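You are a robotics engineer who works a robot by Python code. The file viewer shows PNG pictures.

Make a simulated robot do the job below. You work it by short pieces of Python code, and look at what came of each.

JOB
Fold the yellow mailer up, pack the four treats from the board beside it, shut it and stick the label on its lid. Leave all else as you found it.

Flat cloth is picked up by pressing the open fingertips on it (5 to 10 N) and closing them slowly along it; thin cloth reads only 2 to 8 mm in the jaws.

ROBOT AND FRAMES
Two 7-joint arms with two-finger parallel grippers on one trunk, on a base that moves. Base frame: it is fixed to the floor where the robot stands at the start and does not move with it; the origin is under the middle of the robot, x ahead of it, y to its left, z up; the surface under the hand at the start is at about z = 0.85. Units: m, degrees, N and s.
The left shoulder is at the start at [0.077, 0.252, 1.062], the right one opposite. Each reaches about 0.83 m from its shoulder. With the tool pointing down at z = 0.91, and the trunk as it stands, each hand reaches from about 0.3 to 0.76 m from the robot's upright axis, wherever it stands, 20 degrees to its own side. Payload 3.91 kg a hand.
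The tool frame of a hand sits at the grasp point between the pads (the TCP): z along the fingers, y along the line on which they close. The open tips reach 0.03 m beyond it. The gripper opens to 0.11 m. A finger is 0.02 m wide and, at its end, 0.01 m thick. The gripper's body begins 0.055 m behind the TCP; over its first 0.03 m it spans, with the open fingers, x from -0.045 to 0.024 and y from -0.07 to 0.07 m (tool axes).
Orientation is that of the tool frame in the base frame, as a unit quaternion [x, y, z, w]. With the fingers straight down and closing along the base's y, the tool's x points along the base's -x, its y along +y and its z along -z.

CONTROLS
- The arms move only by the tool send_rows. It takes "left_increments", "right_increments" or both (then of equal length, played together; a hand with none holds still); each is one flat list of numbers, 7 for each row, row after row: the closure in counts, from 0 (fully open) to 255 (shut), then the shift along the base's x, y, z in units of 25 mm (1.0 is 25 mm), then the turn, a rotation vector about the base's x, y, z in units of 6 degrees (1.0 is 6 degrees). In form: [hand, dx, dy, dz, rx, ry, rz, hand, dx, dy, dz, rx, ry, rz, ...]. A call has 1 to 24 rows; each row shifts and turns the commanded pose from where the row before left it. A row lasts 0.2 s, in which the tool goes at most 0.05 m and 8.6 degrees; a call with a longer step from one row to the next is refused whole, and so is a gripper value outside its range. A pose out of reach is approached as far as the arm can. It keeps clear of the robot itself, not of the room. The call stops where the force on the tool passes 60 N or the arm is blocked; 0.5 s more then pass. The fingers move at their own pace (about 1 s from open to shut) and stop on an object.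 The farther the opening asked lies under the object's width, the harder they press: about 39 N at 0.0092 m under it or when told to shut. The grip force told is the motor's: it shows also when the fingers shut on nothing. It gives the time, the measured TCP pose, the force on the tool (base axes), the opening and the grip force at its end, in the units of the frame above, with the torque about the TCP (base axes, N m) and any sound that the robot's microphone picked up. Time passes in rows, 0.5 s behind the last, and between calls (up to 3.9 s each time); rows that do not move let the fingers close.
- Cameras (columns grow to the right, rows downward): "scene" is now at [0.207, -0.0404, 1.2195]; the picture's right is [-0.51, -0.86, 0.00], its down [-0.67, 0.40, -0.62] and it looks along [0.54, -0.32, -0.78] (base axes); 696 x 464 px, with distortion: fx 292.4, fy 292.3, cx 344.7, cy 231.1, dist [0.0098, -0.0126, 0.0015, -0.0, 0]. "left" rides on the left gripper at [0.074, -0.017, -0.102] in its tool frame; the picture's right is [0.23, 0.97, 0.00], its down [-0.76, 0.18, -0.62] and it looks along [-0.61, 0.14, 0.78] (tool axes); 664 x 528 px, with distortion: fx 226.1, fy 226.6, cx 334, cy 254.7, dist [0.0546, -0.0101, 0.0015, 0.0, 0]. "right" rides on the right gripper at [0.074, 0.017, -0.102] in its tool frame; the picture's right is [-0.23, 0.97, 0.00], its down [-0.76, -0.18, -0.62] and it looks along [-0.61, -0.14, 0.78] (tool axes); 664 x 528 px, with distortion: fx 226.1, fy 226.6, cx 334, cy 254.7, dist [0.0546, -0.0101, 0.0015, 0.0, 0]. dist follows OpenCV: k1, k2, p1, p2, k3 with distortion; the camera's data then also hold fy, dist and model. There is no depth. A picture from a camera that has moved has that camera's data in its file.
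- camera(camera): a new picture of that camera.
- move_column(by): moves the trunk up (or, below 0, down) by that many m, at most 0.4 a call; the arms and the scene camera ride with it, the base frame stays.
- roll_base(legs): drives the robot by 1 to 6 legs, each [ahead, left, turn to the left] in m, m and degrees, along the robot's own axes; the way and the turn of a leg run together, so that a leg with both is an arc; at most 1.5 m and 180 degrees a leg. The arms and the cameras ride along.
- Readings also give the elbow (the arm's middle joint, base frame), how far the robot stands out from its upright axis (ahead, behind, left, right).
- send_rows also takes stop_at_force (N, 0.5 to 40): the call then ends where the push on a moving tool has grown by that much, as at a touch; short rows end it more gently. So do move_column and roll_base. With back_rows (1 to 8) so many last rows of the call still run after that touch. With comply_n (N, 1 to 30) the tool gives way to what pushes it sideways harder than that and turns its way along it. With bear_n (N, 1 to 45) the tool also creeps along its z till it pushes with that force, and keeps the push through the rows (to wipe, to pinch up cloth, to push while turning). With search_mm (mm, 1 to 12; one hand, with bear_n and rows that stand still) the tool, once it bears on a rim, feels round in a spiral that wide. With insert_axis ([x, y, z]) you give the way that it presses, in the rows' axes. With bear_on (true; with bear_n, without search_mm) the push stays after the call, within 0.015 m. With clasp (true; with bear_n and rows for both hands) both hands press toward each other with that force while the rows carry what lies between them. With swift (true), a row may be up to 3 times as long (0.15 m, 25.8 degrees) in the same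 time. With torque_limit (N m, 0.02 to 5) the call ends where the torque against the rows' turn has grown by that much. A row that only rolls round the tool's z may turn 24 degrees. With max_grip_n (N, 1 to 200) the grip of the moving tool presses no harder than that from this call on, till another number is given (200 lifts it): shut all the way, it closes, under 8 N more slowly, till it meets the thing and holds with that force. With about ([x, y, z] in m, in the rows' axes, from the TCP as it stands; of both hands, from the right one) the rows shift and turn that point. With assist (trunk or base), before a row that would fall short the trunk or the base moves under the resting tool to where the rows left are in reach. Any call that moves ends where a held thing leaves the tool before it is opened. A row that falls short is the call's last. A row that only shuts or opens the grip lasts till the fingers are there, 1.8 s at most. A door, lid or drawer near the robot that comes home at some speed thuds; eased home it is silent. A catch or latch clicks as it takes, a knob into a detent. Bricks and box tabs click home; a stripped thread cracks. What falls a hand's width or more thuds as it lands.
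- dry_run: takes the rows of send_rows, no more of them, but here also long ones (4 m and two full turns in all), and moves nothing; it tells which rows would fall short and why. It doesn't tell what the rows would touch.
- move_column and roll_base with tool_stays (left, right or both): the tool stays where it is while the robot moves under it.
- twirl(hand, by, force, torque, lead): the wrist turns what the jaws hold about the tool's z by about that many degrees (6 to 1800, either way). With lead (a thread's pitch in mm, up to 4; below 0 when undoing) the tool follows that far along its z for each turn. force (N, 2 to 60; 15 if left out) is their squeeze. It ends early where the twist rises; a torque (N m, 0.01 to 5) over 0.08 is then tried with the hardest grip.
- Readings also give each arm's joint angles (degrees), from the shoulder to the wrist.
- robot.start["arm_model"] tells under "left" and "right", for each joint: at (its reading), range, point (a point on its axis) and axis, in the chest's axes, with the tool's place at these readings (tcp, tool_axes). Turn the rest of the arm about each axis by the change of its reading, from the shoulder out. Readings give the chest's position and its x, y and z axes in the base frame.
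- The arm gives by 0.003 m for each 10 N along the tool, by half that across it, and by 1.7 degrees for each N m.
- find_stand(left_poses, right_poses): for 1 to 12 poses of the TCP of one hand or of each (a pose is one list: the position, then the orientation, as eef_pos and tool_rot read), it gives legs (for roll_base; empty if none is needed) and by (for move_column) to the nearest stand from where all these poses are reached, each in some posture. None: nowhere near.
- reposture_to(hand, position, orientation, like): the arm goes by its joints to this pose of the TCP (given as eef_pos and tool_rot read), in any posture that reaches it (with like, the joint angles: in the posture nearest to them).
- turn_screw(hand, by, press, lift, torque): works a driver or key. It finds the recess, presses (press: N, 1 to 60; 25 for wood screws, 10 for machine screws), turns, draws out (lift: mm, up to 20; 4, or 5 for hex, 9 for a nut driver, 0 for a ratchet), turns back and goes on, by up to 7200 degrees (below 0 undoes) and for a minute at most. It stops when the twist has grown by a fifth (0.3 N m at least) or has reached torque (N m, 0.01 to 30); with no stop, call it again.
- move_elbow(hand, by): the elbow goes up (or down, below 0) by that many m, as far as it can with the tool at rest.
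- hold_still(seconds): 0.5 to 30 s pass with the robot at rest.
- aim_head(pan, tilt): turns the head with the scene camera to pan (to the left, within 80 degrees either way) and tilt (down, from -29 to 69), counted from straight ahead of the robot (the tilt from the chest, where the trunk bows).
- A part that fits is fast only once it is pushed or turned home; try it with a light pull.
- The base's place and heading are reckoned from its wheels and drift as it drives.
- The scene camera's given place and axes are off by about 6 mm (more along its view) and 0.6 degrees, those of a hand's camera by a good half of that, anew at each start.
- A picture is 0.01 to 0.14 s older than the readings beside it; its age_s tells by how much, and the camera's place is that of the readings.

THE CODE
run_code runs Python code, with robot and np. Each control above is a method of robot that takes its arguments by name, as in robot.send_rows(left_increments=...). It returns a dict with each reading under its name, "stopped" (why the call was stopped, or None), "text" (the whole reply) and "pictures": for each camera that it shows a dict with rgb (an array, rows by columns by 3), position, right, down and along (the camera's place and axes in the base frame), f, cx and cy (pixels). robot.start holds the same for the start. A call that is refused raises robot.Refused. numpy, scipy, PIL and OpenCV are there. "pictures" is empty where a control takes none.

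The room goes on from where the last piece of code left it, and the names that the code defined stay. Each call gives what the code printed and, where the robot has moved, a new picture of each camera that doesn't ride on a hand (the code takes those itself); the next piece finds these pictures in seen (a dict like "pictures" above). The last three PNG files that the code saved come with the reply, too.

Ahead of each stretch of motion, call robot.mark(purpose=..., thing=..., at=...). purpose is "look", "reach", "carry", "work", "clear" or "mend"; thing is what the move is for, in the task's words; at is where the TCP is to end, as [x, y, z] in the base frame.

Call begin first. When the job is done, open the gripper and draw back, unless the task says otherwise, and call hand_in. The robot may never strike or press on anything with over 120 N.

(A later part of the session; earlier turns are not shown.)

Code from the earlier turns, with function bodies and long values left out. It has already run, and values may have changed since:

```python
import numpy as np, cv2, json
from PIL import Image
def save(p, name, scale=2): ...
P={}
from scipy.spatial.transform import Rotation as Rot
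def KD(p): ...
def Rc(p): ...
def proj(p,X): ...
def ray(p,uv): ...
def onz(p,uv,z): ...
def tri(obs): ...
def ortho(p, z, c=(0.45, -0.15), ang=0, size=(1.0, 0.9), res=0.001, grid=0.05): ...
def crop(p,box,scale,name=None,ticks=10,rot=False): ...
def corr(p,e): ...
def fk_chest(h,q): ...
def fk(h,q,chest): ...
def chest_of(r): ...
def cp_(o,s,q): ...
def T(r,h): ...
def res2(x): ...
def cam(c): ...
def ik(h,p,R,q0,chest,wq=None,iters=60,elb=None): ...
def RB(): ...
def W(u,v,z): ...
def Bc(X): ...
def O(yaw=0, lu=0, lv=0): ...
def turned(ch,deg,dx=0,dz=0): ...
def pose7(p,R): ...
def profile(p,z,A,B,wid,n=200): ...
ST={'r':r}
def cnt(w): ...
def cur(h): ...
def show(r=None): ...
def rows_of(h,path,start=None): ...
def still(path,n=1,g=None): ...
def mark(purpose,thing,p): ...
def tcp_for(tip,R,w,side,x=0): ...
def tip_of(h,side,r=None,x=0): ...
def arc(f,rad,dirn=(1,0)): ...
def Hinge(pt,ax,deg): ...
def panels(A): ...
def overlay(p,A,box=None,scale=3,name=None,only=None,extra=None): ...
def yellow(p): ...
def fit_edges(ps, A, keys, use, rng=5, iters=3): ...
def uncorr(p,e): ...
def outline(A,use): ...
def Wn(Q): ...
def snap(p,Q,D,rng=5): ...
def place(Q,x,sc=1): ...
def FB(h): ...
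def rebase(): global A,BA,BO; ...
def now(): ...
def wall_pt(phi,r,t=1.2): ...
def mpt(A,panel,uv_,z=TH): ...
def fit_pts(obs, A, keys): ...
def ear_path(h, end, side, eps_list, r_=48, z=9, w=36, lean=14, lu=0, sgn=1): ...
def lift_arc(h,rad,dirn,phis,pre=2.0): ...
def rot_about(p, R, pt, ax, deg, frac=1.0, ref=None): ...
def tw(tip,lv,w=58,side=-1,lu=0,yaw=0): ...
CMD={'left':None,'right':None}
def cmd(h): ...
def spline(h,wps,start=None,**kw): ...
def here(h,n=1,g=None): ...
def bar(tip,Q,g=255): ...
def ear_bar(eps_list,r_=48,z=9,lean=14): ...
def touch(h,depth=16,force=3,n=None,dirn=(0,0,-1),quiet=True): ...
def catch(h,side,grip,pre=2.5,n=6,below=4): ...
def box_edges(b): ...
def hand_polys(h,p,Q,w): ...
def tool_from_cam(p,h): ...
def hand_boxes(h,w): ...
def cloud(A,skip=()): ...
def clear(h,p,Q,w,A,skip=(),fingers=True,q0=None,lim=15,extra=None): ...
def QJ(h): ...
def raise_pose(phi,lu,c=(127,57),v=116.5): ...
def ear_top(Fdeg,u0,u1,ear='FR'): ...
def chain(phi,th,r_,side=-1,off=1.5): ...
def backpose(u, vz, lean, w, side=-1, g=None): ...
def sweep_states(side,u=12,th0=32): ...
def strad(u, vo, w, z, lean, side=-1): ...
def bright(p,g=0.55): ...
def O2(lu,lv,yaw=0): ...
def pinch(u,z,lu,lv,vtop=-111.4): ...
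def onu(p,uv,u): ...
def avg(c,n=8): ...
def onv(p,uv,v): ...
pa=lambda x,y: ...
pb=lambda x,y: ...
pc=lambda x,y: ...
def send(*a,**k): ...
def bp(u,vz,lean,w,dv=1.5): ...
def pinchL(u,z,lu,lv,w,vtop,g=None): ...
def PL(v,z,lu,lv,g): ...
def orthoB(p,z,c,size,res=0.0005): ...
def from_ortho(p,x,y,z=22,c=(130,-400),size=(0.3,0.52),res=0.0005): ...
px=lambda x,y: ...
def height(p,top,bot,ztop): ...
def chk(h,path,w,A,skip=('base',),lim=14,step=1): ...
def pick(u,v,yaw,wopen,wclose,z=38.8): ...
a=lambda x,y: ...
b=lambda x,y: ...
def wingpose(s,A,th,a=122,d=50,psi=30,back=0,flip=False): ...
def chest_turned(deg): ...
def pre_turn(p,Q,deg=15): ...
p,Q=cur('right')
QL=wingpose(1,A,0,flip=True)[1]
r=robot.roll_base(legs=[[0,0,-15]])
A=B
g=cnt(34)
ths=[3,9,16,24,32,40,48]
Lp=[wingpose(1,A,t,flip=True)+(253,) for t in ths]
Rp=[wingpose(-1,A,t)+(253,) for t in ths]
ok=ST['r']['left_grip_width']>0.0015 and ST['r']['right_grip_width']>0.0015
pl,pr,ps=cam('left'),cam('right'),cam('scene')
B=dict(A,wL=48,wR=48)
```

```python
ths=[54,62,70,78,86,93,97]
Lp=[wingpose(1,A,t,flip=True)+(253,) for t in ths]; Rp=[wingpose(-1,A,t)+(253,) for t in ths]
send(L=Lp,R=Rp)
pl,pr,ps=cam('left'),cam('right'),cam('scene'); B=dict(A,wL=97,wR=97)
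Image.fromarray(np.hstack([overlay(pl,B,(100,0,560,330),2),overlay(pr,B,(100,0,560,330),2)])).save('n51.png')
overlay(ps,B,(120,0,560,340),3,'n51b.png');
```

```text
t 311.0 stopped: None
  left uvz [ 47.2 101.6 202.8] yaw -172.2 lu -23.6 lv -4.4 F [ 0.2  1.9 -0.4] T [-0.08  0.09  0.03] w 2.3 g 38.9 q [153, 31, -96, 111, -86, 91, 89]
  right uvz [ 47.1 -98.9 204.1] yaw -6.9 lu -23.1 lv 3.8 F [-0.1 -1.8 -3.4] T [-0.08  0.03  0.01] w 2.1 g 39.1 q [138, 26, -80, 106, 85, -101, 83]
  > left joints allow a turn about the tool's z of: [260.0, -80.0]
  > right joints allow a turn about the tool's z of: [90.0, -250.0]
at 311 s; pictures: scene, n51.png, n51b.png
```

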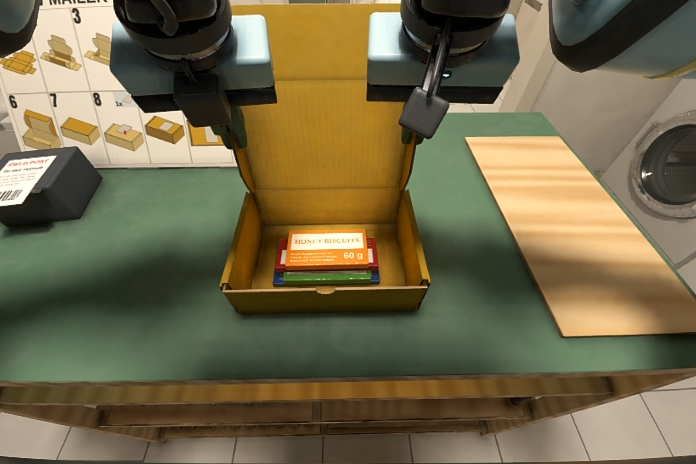

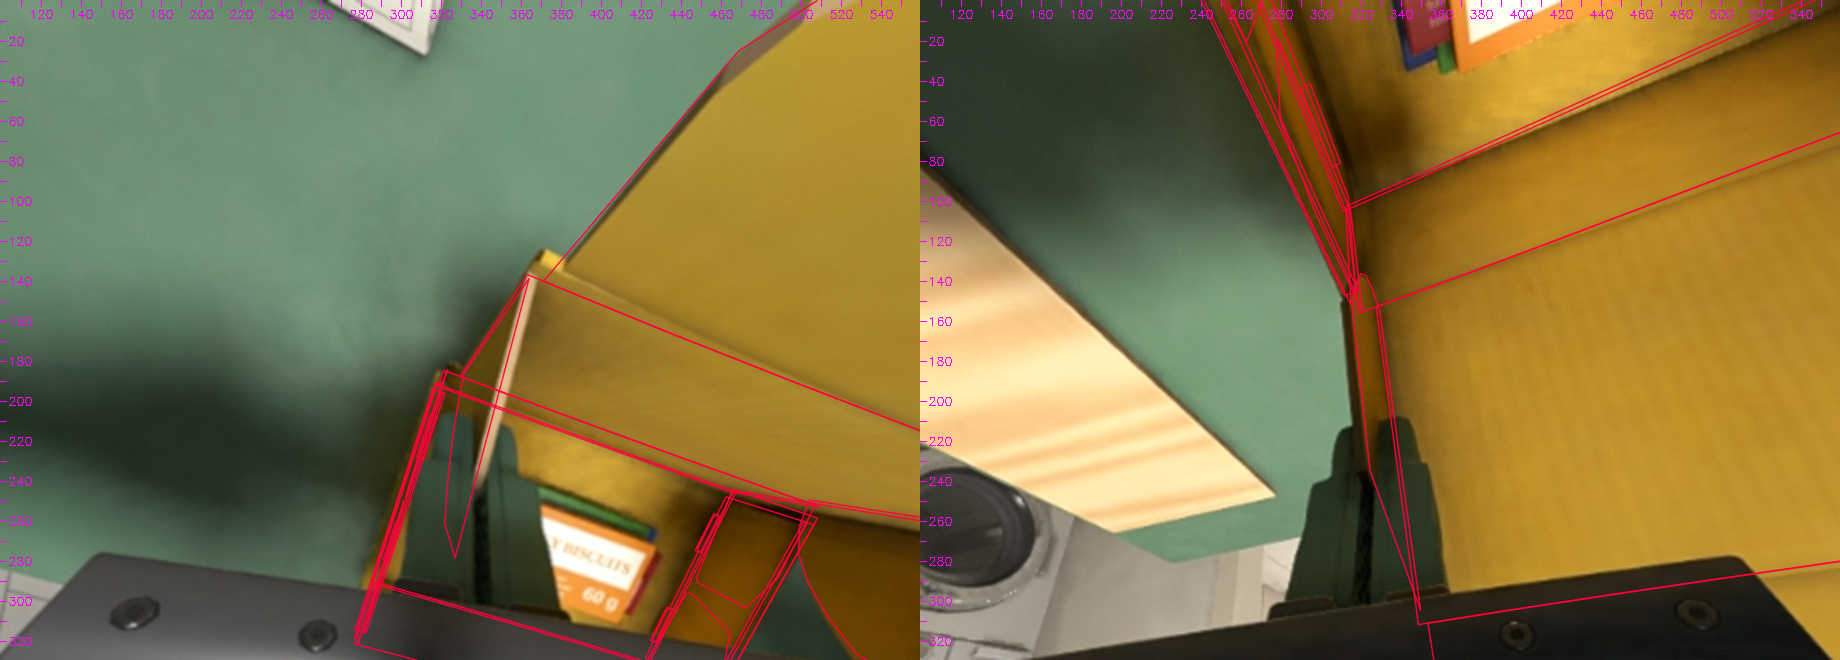

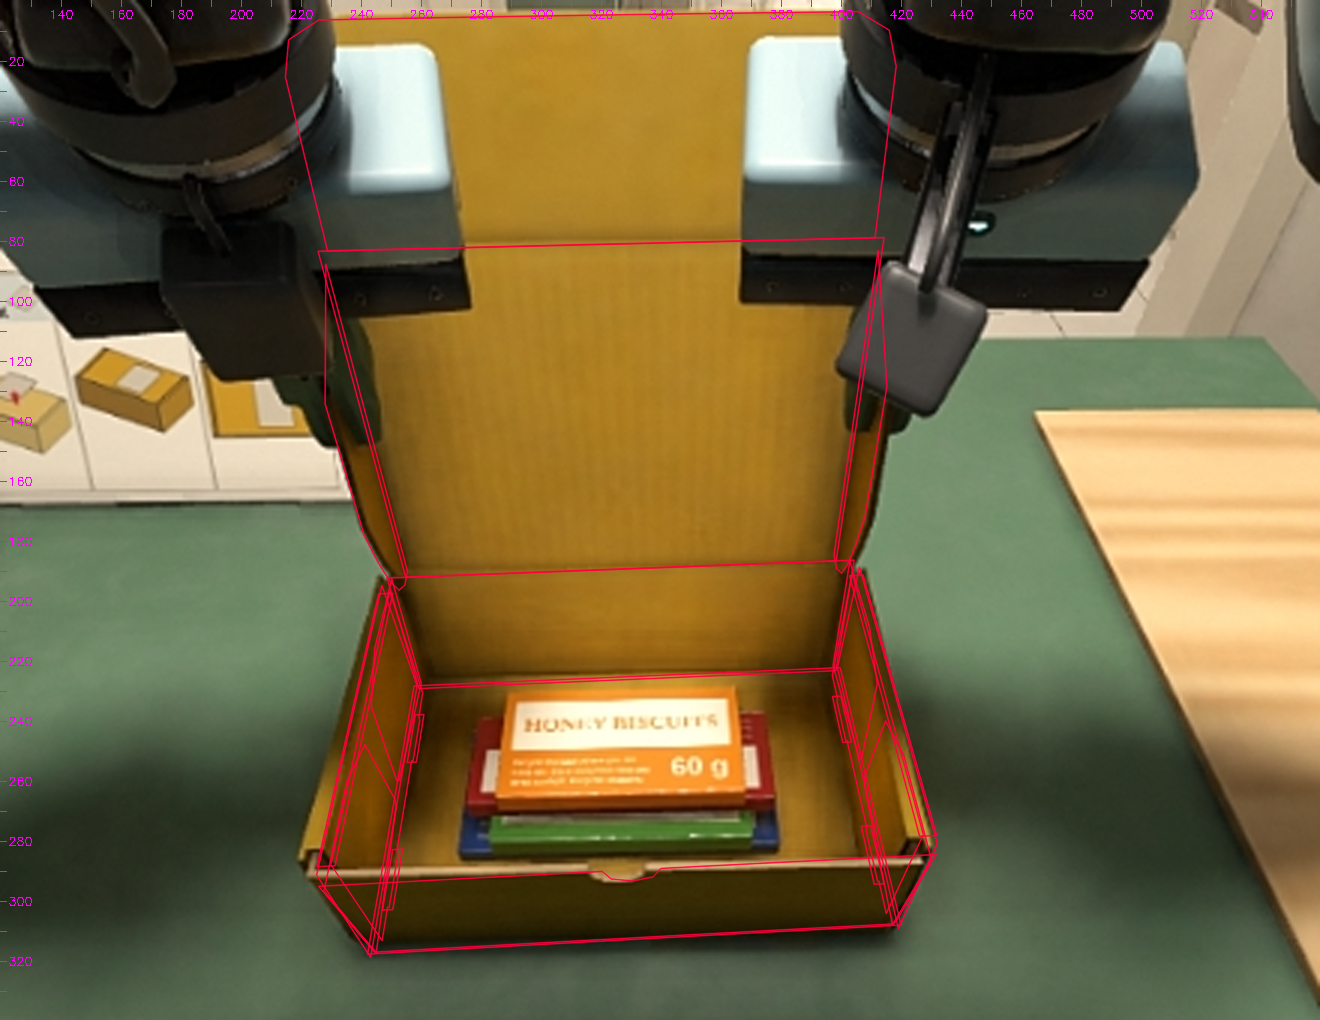

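```python
g=cnt(44)
def rel(s,fl): return [wingpose(s,A,97,flip=fl)+(g,)]+[wingpose(s,A,t,back=b,flip=fl)+(g,) for t,b in [(92,0),(84,2),(76,10),(69,28),(63,55)]]
Lp=rel(1,True); Rp=rel(-1,False)
def bar(tip,Q,g=255): return (W(*tip)-Q@np.array([0,0,0.03]),Q,g)
Qt=O2(3,-22)
Rp+=spline('right',[bar((45,-135,280),O(12,-14,-18)),bar((70,-75,322),O2(-3,-21)),bar((98,-52,318),Qt)],start=Rp[-1][:2],n=7,g=255)
Lp+=spline('left',[(W(55,190,285),O(180,-10,14),cnt(80)),(W(75,215,290),O(200,-2,10))],start=Lp[-1][:2],n=8,g=g)
send(L=Lp,R=Rp,dry=True)
chk('right',Rp[5:],None,dict(A,wL=45,wR=45),lim=12); chk('left',Lp[5:],None,dict(A,wL=45,wR=45),lim=12)
mark('reach','tuck flap of the mailer lid',Rp[-1][0])
send(L=Lp,R=Rp); CMD['left']=CMD['right']=None
pl,pr,ps=cam('left'),cam('right'),avg('scene',3)
B=fit_edges([ps],dict(A,wL=45,wR=45,dyaw=-1,du=-1,dv=2),['du','dv','dyaw','B','wL','wR'],['tuck','wL','wR','F','oL','oR'],rng=5)
Image.fromarray(np.hstack([overlay(pl,B,(100,0,560,330),2),overlay(pr,B,(100,0,560,330),2)])).save('n52.png')
overlay(ps,B,(120,0,560,340),3,'n52b.png');
```

```text
dry 14 rows: every row is in reach
right close: [] q_end [145, 10, -68, 53, 112, -109, 53]
left close: [] q_end [154, 42, -91, 86, -62, 103, 72]
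t 314.7 stopped: None
  left uvz [ 75.1 215.2 292.6] yaw -159.7 lu -2.1 lv 9.8 F [-1.   0.4 -0.5] T [-0.01  0.01  0.04] w 79.5 g 0.0 q [155, 42, -92, 85, -62, 102, 71]
  right uvz [ 97.7 -62.5 345.4] yaw 0.1 lu 3.2 lv -21.8 F [-0.4 -0.4 -0.1] T [-0.04  0.04  0.02] w 0.0 g 28.3 q [145, 11, -69, 54, 113, -108, 53]
  > left joints allow a turn about the tool's z of: [250.0, -100.0]
  > right joints allow a turn about the tool's z of: [120.0, -220.0]
{'du': -5.92, 'dv': 1.86, 'dyaw': -0.53, 'B': 83.29, 'wL': 50.13, 'wR': 49.38} n 232 med 0.74
at 315 s; pictures: scene, n52.png, n52b.png
```

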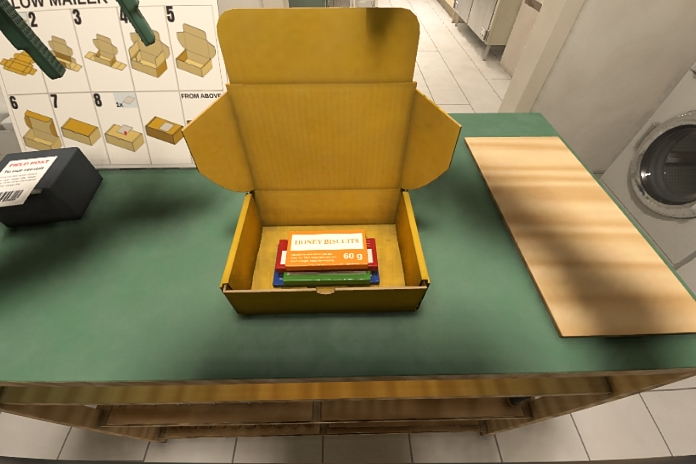

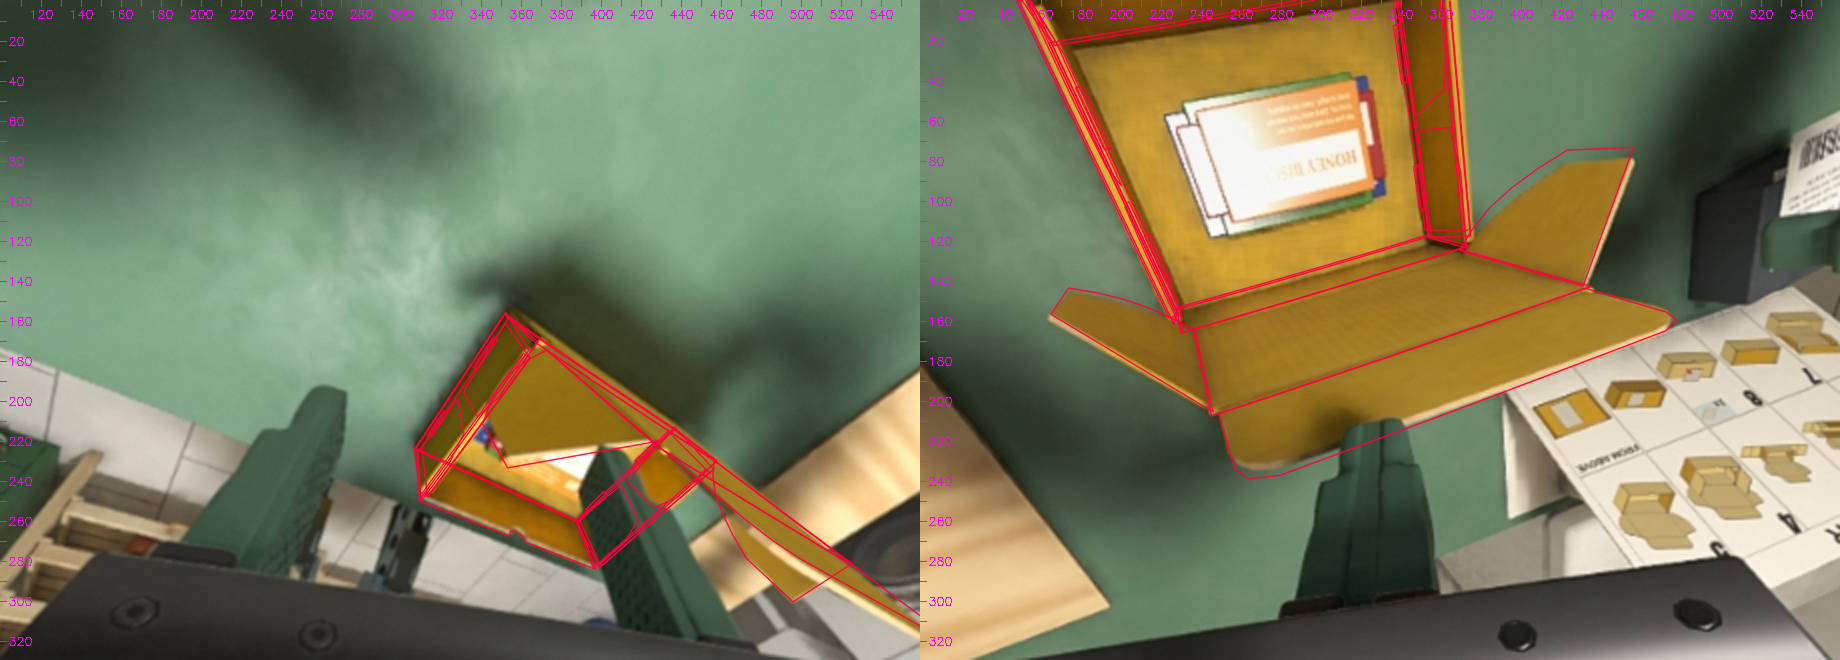

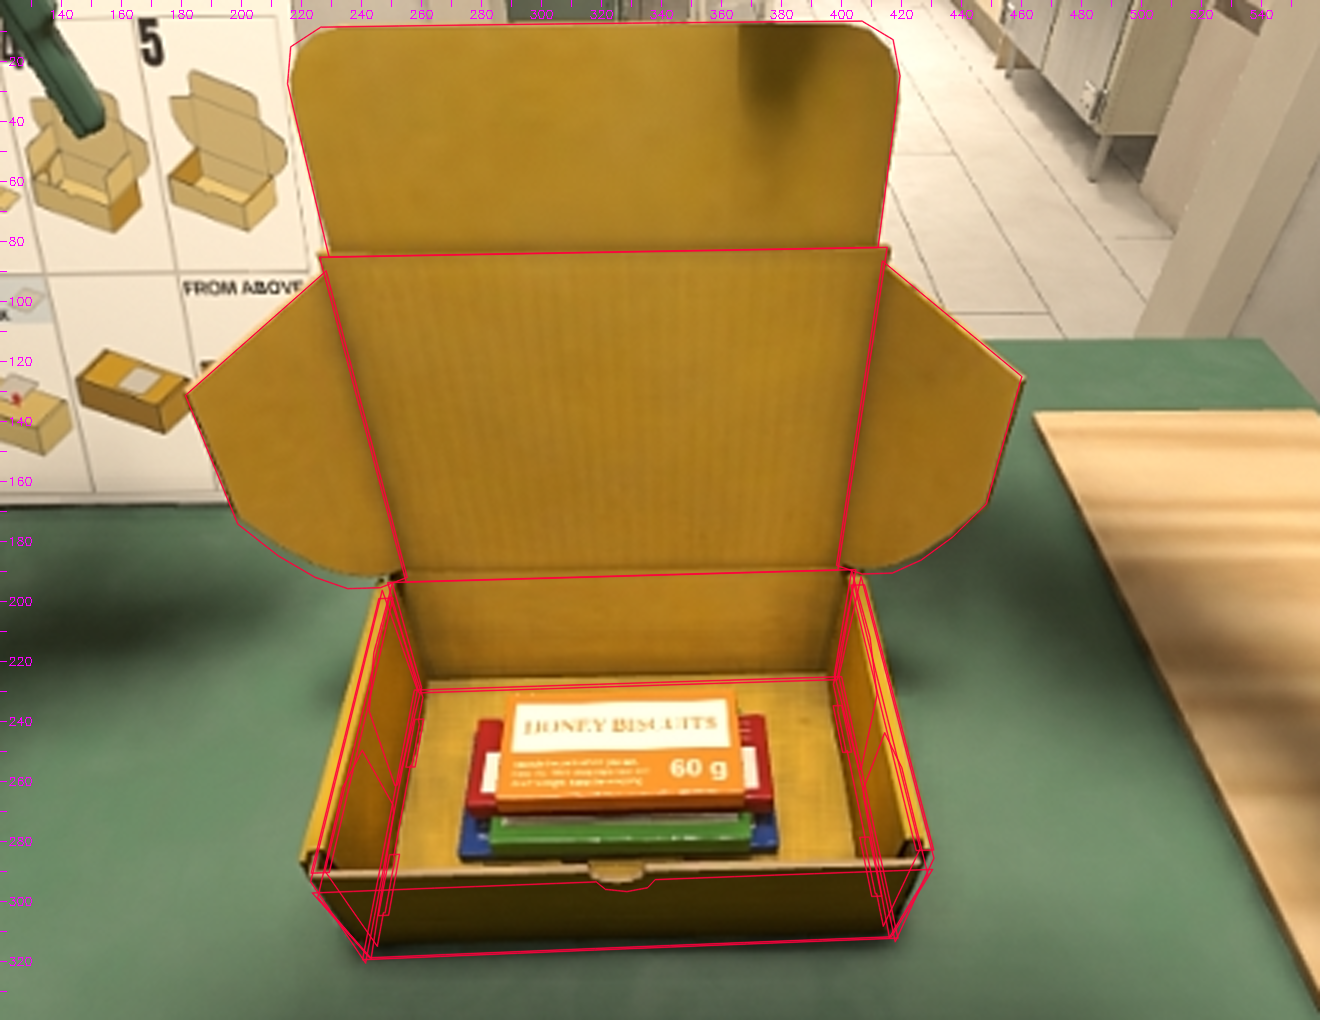

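```python
crop(bright(pr,0.8),(150,60,500,260),4,'n53_r.png'); crop(bright(ps,0.7),(210,175,450,325),6,'n53_s.png');
```

```text
at 315 s; pictures: n53_r.png, n53_s.png
```

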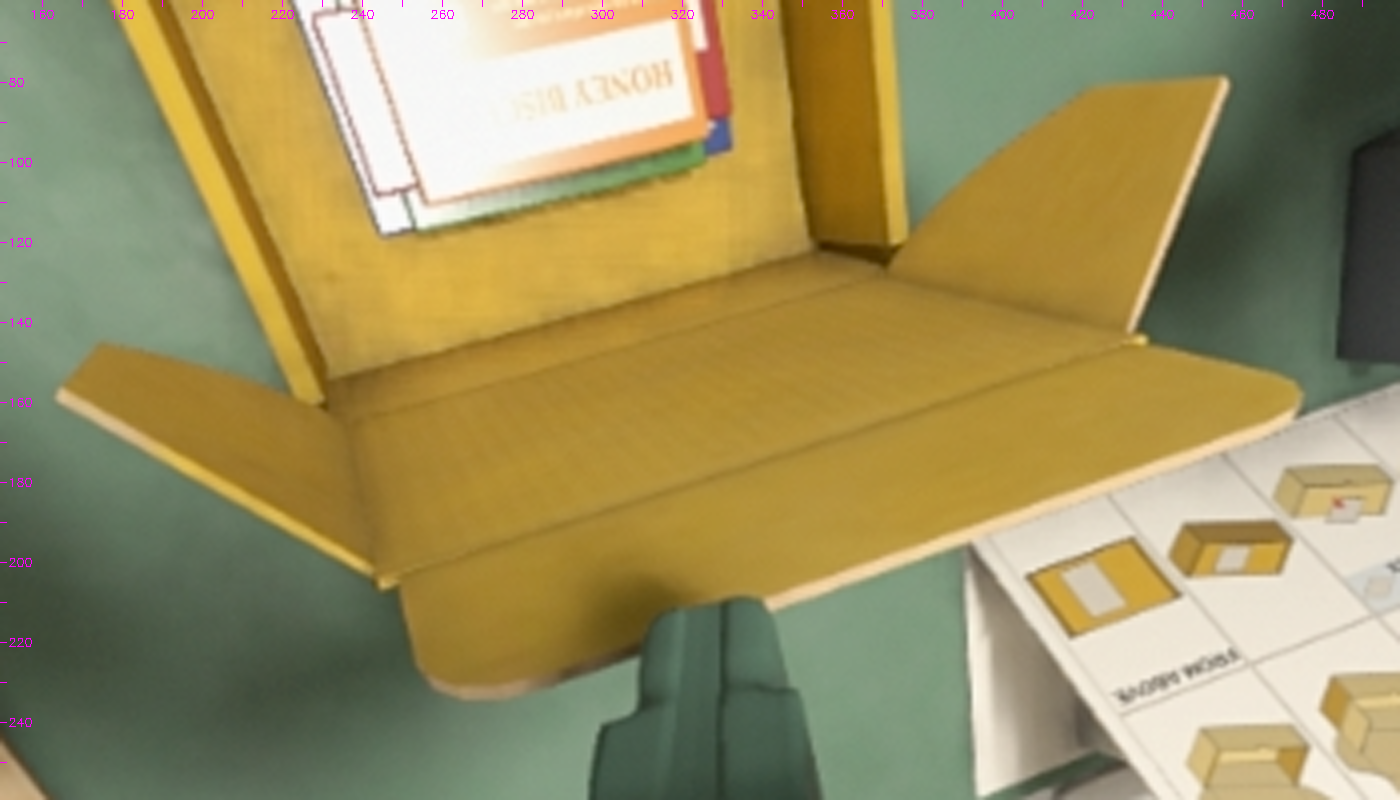

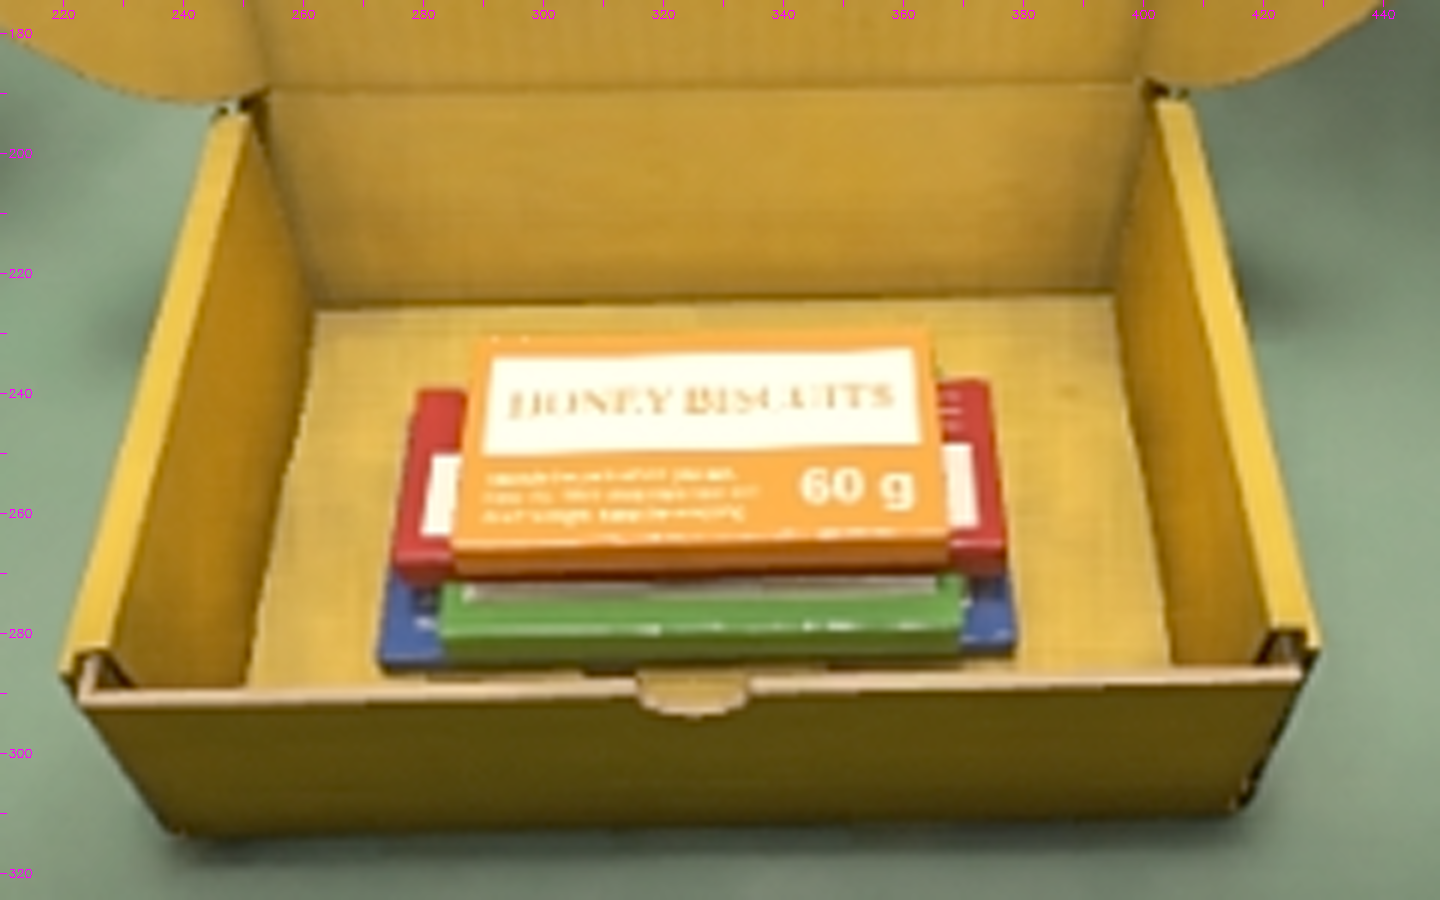

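```python
a=lambda x,y:(150+x/4-.5,60+y/4-.5); s=lambda x,y:(210+x/6-.5,175+y/6-.5); s3=lambda x,y:(120+x/3-.5,y/3-.5)
obsS=[(ps,'base',(75.5,109.7),s(316,311)),(ps,'base',(75.5,-109.7),s(1113,295)),(ps,'F',(-151.6,115.5),s(82,699)),(ps,'F',(-151.6,-115.5),s(1300,673)),
      (ps,'lid',(301,107.5),s3(320,253)),(ps,'lid',(301,-107.5),s3(889,246)),(ps,'wL',(272,173.7),s3(186,394)),(ps,'wR',(272,-173.7),s3(1024,377)),(ps,'wL',(219,173.7),s3(238,521)),(ps,'wR',(219,-173.7),s3(987,505)),(ps,'lid',(151.5,106.5),s(268,91)),(ps,'lid',(151.5,-106.5),s(1140,81))]
obsR=[(pr,'base',(75.5,109.7),a(817,251)),(pr,'base',(75.5,-109.7),a(331,379)),(pr,'lid',(301,107.5),a(1146,340)),(pr,'lid',(301,-107.5),a(379,584)),(pr,'wL',(272,173.7),a(1224,78)),(pr,'wR',(272,-173.7),a(59,395)),(pr,'wL',(219,173.7),a(1094,88)),(pr,'wR',(219,-173.7),a(102,345)),(pr,'lid',(151.5,106.5),a(886,276))]
B0=dict(A,wL=47,wR=47)
B1=fit_pts(obsS,B0,['du','dv','dyaw','B','lid','wL','wR','F']); B2=fit_pts(obsR,B0,['du','dv','dyaw','B','lid','wL','wR']); B3=fit_pts(obsS+obsR,B0,['du','dv','dyaw','B','lid','wL','wR','F'])
for B in (B1,B2,B3): print(np.round(mpt(B,'tuck',(370,-52),1.2),1))
for z in (290,293): print(z,np.round(Bc(onz(pr,[a(560,675),a(640,650),a(780,604),a(1000,527),a(1250,432)],0.85+z/1000)),1))
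print('tip',np.round(tip_of('right',0),1))
```

```text
{'du': 1.2, 'dv': 3.5, 'dyaw': -1.4, 'B': 86.1, 'lid': -1.5, 'wL': 51.5, 'wR': 48.1, 'F': 85.0} res [ 1.   0.  -0.7  0.2 -0.7  0.1  0.7 -0.4 -0.8 -0.2  0.3  0.2  0.1 -0.3  0.   0.5  0.4 -0.5  0.1 -0.3  1.1  0.9 -1.3  0.1]
{'du': -1.0, 'dv': 4.7, 'dyaw': -1.8, 'B': 82.8, 'lid': 2.8, 'wL': 50.5, 'wR': 46.5} res [-1.6 -0.1  0.8 -0.5  0.5  0.9  0.3  0.8  1.  -1.  -0.2 -0.9  0.9 -0.7 -0.6  0.7 -0.8  1.9]
{'du': -0.3, 'dv': 3.9, 'dyaw': -1.6, 'B': 83.5, 'lid': 1.9, 'wL': 50.3, 'wR': 47.3, 'F': 86.1} res [ 0.8  0.6 -0.6  1.  -1.2 -0.1  0.4 -0.2 -0.8 -0.1  0.2  0.4 -0.3 -0.3  0.   0.9  0.1 -1.   0.  -0.4  1.3  0.1 -1.6 -0.5 -1.9  0.2  0.7  0.3  0.2
  0.9 -0.   1.6  0.9 -1.2 -0.3 -0.8  0.7 -1.1 -0.8  0.6 -1.   1.5]
[102.  -51.  293.4]
[100.5 -50.4 293.2]
[101.1 -50.9 293.3]
290 [[100.4 -76.8 290. ]
 [101.3 -61.  290. ]
 [102.7 -31.7 290. ]
 [104.2  18.3 290. ]
 [104.6  79.9 290. ]]
293 [[ 99.  -77.  293. ]
 [100.  -61.4 293. ]
 [101.3 -32.7 293. ]
 [102.8  16.4 293. ]
 [103.2  76.9 293. ]]
tip [ 96.2 -51.4 317.6]
at 315 s; pictures: none, as the robot has not moved
```

```python
A=B3; e=W(*mpt(A,'tuck',(370,-55),1.2)); rebase(); e=Bc(e); print(np.round(e,1))
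hinge=mpt(A,'lid',(151.5,0),1.2); print(np.round(hinge,1))
Qt=O2(3,-22)
Rp=spline('right',[bar((e[0]+0.5,-48,302),Qt)],n=2,smooth=False)
mark('work','tuck flap of the mailer lid: crease it',bar((15,-48,216),Qt)[0])
send(R=Rp,quiet=True); CMD['right']=None
touch('right',depth=12,force=2.5,n=5)
t0=tip_of('right',0); print(np.round(t0,1))
pr=cam('right'); crop(bright(pr,0.8),(230,130,430,280),5,'n54.png');
```

```text
[102.9 -55.  293.3]
[85.2  0.  75.5]
touch right [104.9 -60.4 325.6] [ 0.1 -0.1 -0.6] stopped in row 5 (
[103.4 -49.3 297.8]
at 317 s; pictures: scene, n54.png
```

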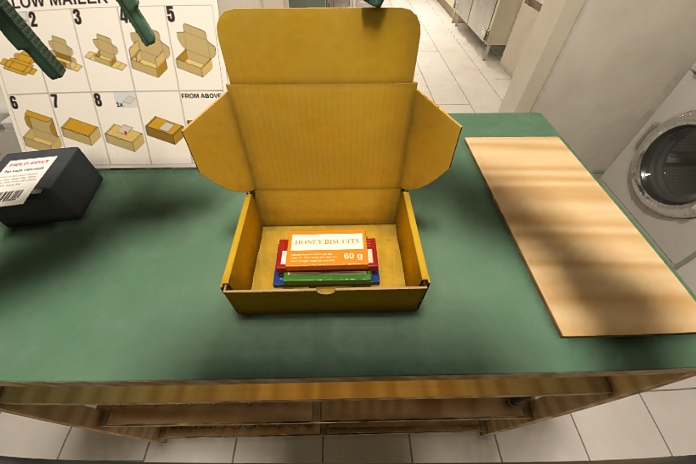

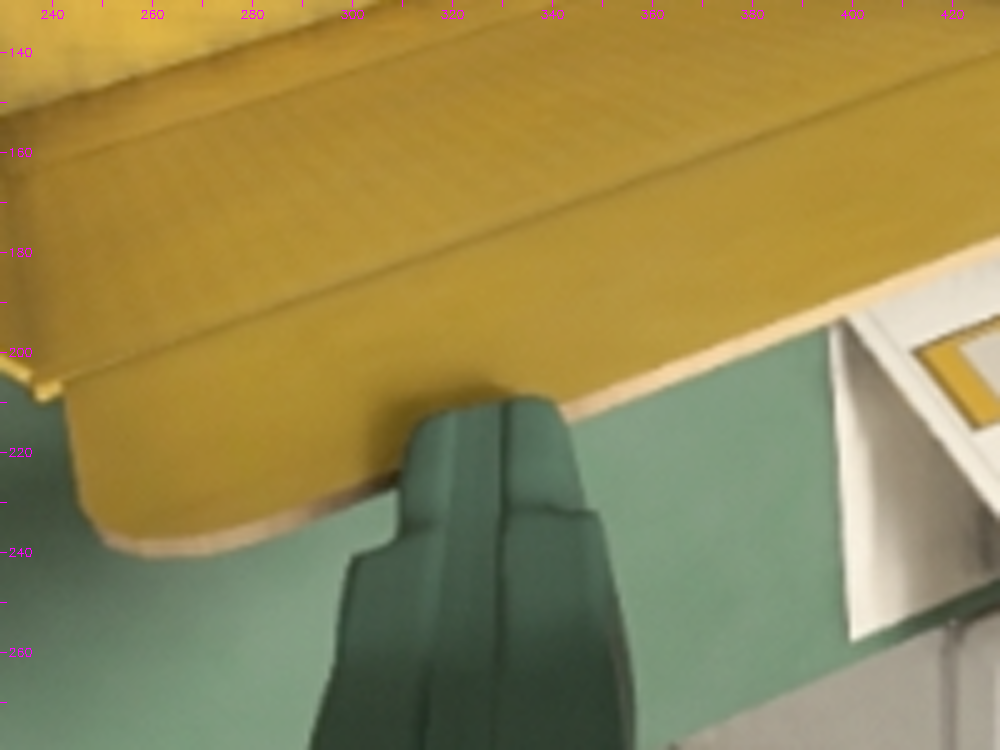

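```python
def tucktip(beta,th,h=(85.2,75.5),r=69):
    b,t=np.radians([beta,beta-th]); return np.array([h[0]-149.5*np.cos(b)-r*np.cos(t),h[1]+149.5*np.sin(b)+r*np.sin(t)])
print(tucktip(94.6,0))
CMD['right']=None
steps=[(94.6,0,2,3),(93,1.5,3.5,3),(91,4,5,2),(89.5,9,6,1),(90,19,5.5,-2),(91,30,4,-5),(92,42,2.5,-9),(92,54,2,-13)]
def tp(beta,th,pre,lu,du=0.7):
    u,z=tucktip(beta,th); return bar((u+du,-49.3,z+3-pre),O2(lu,-22))
Rp=[tp(*s) for s in steps]
send(R=Rp)
pr,ps,pl=cam('right'),cam('scene'),cam('left'); B=dict(A,tuck=54,lid=4.5)
Image.fromarray(np.hstack([overlay(pl,B,(200,60,660,330),2),overlay(pr,B,(100,60,560,330),2)])).save('n55.png')
```

```text
[102.72346497 293.29618494]
t 319.1 stopped: None
  left uvz [ 69.4 213.4 292.6] yaw -158.3 lu -2.5 lv 9.9 F [ 0.9 -0.6 -0.4] T [ 0.01 -0.04  0.02] w 79.5 g 0.2 q [154, 42, -92, 85, -62, 102, 71]
  right uvz [ 27.6 -60.6 298.2] yaw 0.3 lu -14.0 lv -22.7 F [-0.5 -2.   5.1] T [-0.05  0.01 -0.03] w 0.0 g 28.4 q [140, 26, -68, 97, 104, -92, 78]
  > right joints allow a turn about the tool's z of: [100.0, -250.0]
at 319 s; pictures: scene, n55.png
```

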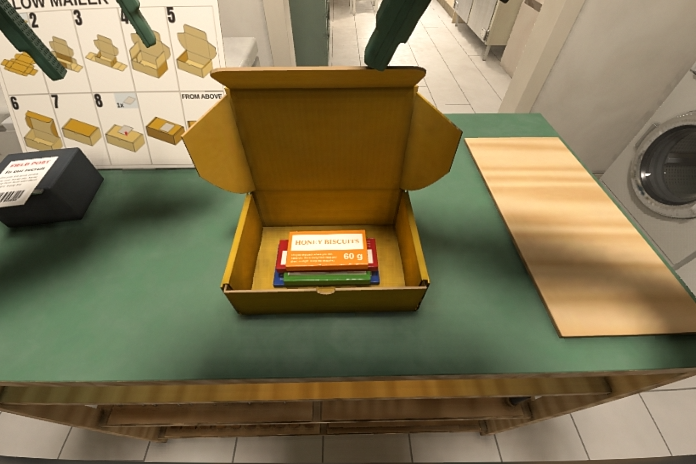

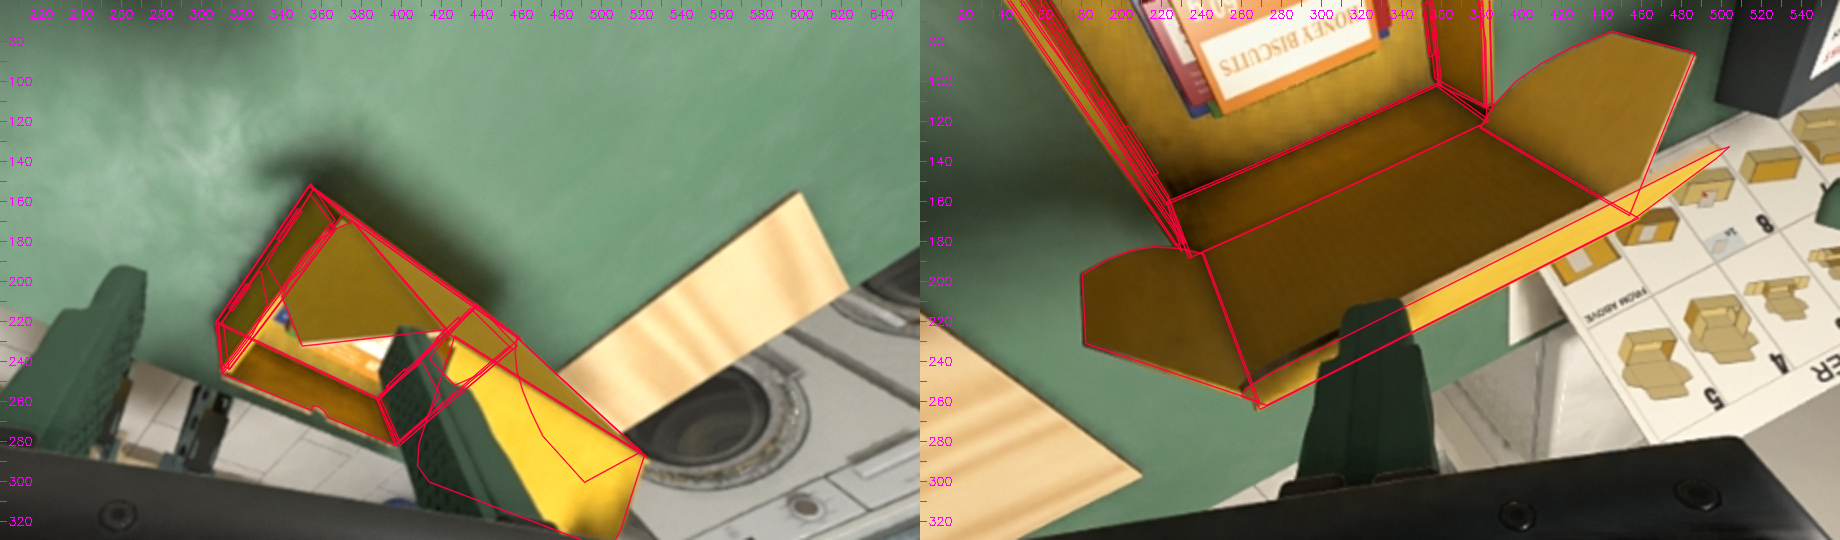

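```python
def lidA(beta,th,tk=50,B=None):
    B=B if B is not None else float(np.interp(beta,[88.5,94.6],[90.5,83.5]))
    return dict(A,B=B,lid=180-B-beta,wL=th,wR=th,tuck=tk)
def corners(w,sgn):
    return np.array([[x,sgn*y,z] for x,y,z in [(x,y,29.) for x in(-9,9) for y in(w/2,w/2+9)]+[(x,y,5.) for x in(-10,10) for y in(w/2,w/2+12)]])
def Lpose(s,beta,th,gam,w,a1,lean=8,lu=0,g1=0,g2=0,verbose=False):
    Am=lidA(beta,th); pn=panels(Am); Mw=pn['wL' if s>0 else 'wR'][0]; Ml=pn['lid'][0]
    Q=O2(lu,s*lean,(180+gam) if s>0 else -gam); Qb=RB().T@Q
    c1=corners(w,-1)@Qb.T; c2=corners(w,1)@Qb.T
    nw=-Mw[:3,2]; nl=-Ml[:3,2]; ea=Ml[:3,0]
    k1=c1[np.argmin(c1[:4]@nw)]; k2=c2[np.argmin(c2@nl)]
    rhs=[nw@Mw[:3,3]+g1-k1@nw, nl@Ml[:3,3]+g2-k2@nl, ea@Ml[:3,3]+151.5+a1-k1@ea]
    p=np.linalg.solve(np.array([nw,nl,ea]),rhs)
    l1=np.linalg.inv(Mw)@np.r_[p+k1,1]; l2=np.linalg.inv(Ml)@np.r_[p+k2,1]
    if verbose: print('b%g th%g gam%g w%g'%(beta,th,gam,w),'tcp',np.round(p),'r1 %.0f'%(abs(l1[1])-106.5),'a2 %.0f v2 %.0f'%(l2[0]-151.5,l2[1]),'tipz %.0f'%(p+k1)[2],end=' ')
    return W(*p),Q,cnt(w)
LS=[(94.6,50,25,92,112,9,9),(94.6,52,27,88,110,0,6),(94.6,64,33,84,109,0,4),(94,76,39,82,108,0,2),(93,88,43,80,107,0,1),(90,96,46,80,106,0,0),(82,97,46,80,106,0,0),(72,97,46,80,106,0,0),(62,97,46,80,107,0,0),(52,96,46,80,108,0,0),(42,94,46,80,109,0,0),(33,91,46,80,110,0,0)]
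for s,h in((1,'left'),(-1,'right')):
    q=QJ(h)
    for b,t,gm,w,a1,g1,g2 in LS:
        p,Q,g=Lpose(s,b,t,gm,w,a1,g1=g1,g2=g2,verbose=True)
        c,q=clear(h,p,Q,w,lidA(b,t),skip=('base',),q0=q,lim=6); print([x for x in c if x[1][:3]!='tip'][:3],np.round(q).astype(int).tolist())
```

```text
b94.6 th50 gam25 w92 tcp [ 97. 107. 223.] r1 41 a2 150 v2 61 tipz 189 [] [148, 28, -95, 82, -64, 94, 81]
b94.6 th52 gam27 w88 tcp [ 93. 100. 221.] r1 38 a2 148 v2 56 tipz 187 [(3.2, 'fin-1', 'wL'), (5.8, 'fin1', 'lid'), (5.9, 'fin1', 'tuck')] [148, 28, -95, 82, -64, 93, 84]
b94.6 th64 gam33 w84 tcp [ 88. 100. 220.] r1 42 a2 146 v2 59 tipz 187 [(3.7, 'fin1', 'lid'), (3.7, 'fin1', 'tuck'), (3.7, 'fin-1', 'wL')] [149, 28, -96, 84, -63, 92, 91]
b94 th76 gam39 w82 tcp [ 79.  97. 219.] r1 47 a2 144 v2 59 tipz 187 [(1.6, 'fin1', 'lid'), (1.6, 'fin1', 'tuck'), (4.6, 'fin-1', 'wL')] [149, 29, -97, 86, -62, 91, 98]
b93 th88 gam43 w80 tcp [ 72.  91. 217.] r1 50 a2 142 v2 54 tipz 185 [(0.6, 'fin1', 'tuck'), (0.8, 'fin1', 'lid'), (1.2, 'rail', 'tuck')] [150, 28, -97, 88, -62, 90, 104]
b90 th96 gam46 w80 tcp [ 58.  85. 214.] r1 56 a2 138 v2 49 tipz 182 [(-1.5, 'rail', 'tuck'), (0.0, 'fin1', 'lid'), (0.4, 'fin1', 'tuck')] [151, 29, -97, 91, -61, 89, 110]
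b82 th97 gam46 w80 tcp [ 40.  84. 205.] r1 57 a2 106 v2 46 tipz 173 [(-0.9, 'rail', 'tuck'), (3.1, 'fin1', 'lid'), (4.4, 'fin-1', 'wL')] [151, 30, -98, 96, -62, 87, 113]
b72 th97 gam46 w80 tcp [ 25.  84. 191.] r1 56 a2 96 v2 46 tipz 160 [(2.5, 'fin-1', 'wL'), (4.0, 'car-1', 'tuck'), (4.0, 'rail', 'tuck')] [150, 32, -98, 101, -62, 85, 115]
b62 th97 gam46 w80 tcp [ 14.  84. 177.] r1 53 a2 87 v2 46 tipz 145 [(1.4, 'fin-1', 'wL'), (4.2, 'car-1', 'tuck')] [150, 33, -99, 105, -63, 83, 117]
b52 th96 gam46 w80 tcp [  6.  85. 163.] r1 49 a2 79 v2 48 tipz 131 [(1.8, 'fin-1', 'wL')] [149, 34, -99, 108, -65, 82, 119]
b42 th94 gam46 w80 tcp [  1.  88. 149.] r1 43 a2 71 v2 50 tipz 117 [(1.9, 'fin-1', 'wL'), (4.5, 'fin-1', 'lid')] [148, 35, -100, 110, -66, 80, 120]
b33 th91 gam46 w80 tcp [ -1.  90. 137.] r1 37 a2 66 v2 52 tipz 105 [(2.6, 'fin-1', 'wL'), (4.8, 'fin-1', 'lid')] [147, 35, -101, 111, -67, 79, 120]
b94.6 th50 gam25 w92 tcp [  97. -107.  223.] r1 41 a2 150 v2 -61 tipz 189 [] [137, 21, -78, 77, 105, -103, 84]
b94.6 th52 gam27 w88 tcp [  93. -100.  221.] r1 38 a2 148 v2 -56 tipz 187 [(3.2, 'fin-1', 'wR'), (5.8, 'fin1', 'lid'), (5.9, 'fin1', 'tuck')] [137, 21, -78, 78, 105, -102, 87]
b94.6 th64 gam33 w84 tcp [  88. -100.  220.] r1 42 a2 146 v2 -59 tipz 187 [(3.7, 'fin1', 'lid'), (3.7, 'fin-1', 'wR'), (3.8, 'fin1', 'tuck')] [137, 21, -79, 80, 106, -102, 94]
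b94 th76 gam39 w82 tcp [ 79. -97. 219.] r1 47 a2 144 v2 -59 tipz 187 [(1.6, 'fin1', 'lid'), (1.9, 'fin1', 'tuck'), (4.6, 'fin-1', 'wR')] [138, 22, -79, 82, 106, -101, 102]
b93 th88 gam43 w80 tcp [ 72. -91. 217.] r1 50 a2 142 v2 -54 tipz 185 [(0.6, 'fin1', 'tuck'), (0.8, 'fin1', 'lid'), (1.2, 'rail', 'tuck')] [138, 22, -79, 83, 107, -100, 108]
b90 th96 gam46 w80 tcp [ 58. -85. 214.] r1 56 a2 138 v2 -49 tipz 182 [(-1.5, 'rail', 'tuck'), (0.3, 'fin1', 'lid'), (0.4, 'fin1', 'tuck')] [138, 22, -79, 87, 107, -100, 114]
b82 th97 gam46 w80 tcp [ 40. -84. 205.] r1 57 a2 106 v2 -46 tipz 173 [(-0.9, 'rail', 'tuck'), (3.5, 'fin1', 'lid'), (4.4, 'fin-1', 'wR')] [137, 24, -79, 92, 108, -98, 117]
b72 th97 gam46 w80 tcp [ 25. -84. 191.] r1 56 a2 96 v2 -46 tipz 160 [(2.5, 'fin-1', 'wR'), (4.0, 'car-1', 'tuck'), (4.0, 'rail', 'tuck')] [136, 26, -80, 97, 107, -97, 120]
b62 th97 gam46 w80 tcp [ 14. -84. 177.] r1 53 a2 87 v2 -46 tipz 145 [(1.4, 'fin-1', 'wR'), (4.2, 'car-1', 'tuck')] [135, 27, -80, 101, 107, -95, 122]
b52 th96 gam46 w80 tcp [  6. -85. 163.] r1 49 a2 79 v2 -48 tipz 131 [(1.8, 'fin-1', 'wR')] [134, 28, -81, 104, 106, -94, 123]
b42 th94 gam46 w80 tcp [  1. -88. 149.] r1 43 a2 71 v2 -50 tipz 117 [(2.2, 'fin-1', 'wR'), (4.5, 'fin-1', 'lid')] [133, 29, -81, 106, 105, -93, 124]
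b33 th91 gam46 w80 tcp [ -1. -90. 137.] r1 37 a2 66 v2 -52 tipz 105 [(3.1, 'fin-1', 'wR'), (4.8, 'fin-1', 'lid')] [132, 30, -82, 108, 104, -92, 124]
at 319 s; pictures: none, as the robot has not moved
```

```python
steps=[(92,65,2,-16,1),(92,76,2,-19,2),(92,86,1.5,-22,3),(92,95,1.5,-24,4),(92,101,1.5,-25,4)]
Rp=[tp(*s) for s in steps]
send(R=Rp)
pl=cam('left'); ps0=cam('scene')
LS=[(94.6,50,25,88,112,10,10),(94.6,52,27,84,110,0,7),(94.6,64,33,80,109,0,4),(94,76,39,76,108,0,2),(93,88,43,73,107,0,1),(90,96,46,73,106,0,0),(82,97,46,73,106,0,0),(72,97,46,73,106,0,0),(62,97,46,73,107,0,0),(52,96,46,73,108,0,0),(42,94,46,73,109,0,0),(33,91,46,73,110,0,0)]
def LP(s,i): b,t,gm,w,a1,g1,g2=LS[i]; return Lpose(s,b,t,gm,w,a1,g1=g1,g2=g2)
def up(P_,dz): return (P_[0]+[0,0,dz/1000],)+tuple(P_[1:])
Rw=[bar((22,-50,250),O2(-19,-20)),bar((42,-62,292),O2(-10,-16,-8)),up(LP(-1,0),72),up(LP(-1,0),30),LP(-1,0)]
Rp=spline('right',Rw,n=11)
Lp=spline('left',[up(LP(1,0),62),up(LP(1,0),30),LP(1,0)],n=11)
chk('right',Rp[3:],None,lidA(94.6,50,52),lim=8); chk('left',Lp,None,lidA(94.6,50,52),lim=8)
print([a[2] for a in Rp]); send(L=Lp,R=Rp,dry=True)
overlay(pl,dict(A,tuck=101,lid=4.5),(200,60,660,330),3,'n56.png');
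```

```text
t 320.5 stopped: None
  left uvz [ 69.3 213.6 292.8] yaw -158.3 lu -2.5 lv 9.7 F [-0.1 -0.3 -0.4] T [-0.01  0.04 -0.01] w 79.5 g 0.1 q [155, 42, -92, 85, -62, 102, 71]
  right uvz [ 12.1 -59.6 242.6] yaw 0.2 lu -26.7 lv -22.2 F [-0.6  0.2  2.4] T [ 0.03 -0.02  0.02] w 0.0 g 28.5 q [137, 31, -72, 115, 89, -84, 91]
  > right joints allow a turn about the tool's z of: [80.0, -260.0]
right close: [] q_end [136, 21, -77, 77, 104, -104, 84]
left close: [] q_end [148, 28, -95, 81, -64, 94, 81]
[255, 255, 255, 51.0, 51.0, 51.0, 51.0, 51.0, 51.0, 51.0, 51.0]
dry 11 rows: every row is in reach
at 320 s; pictures: scene, n56.png
```

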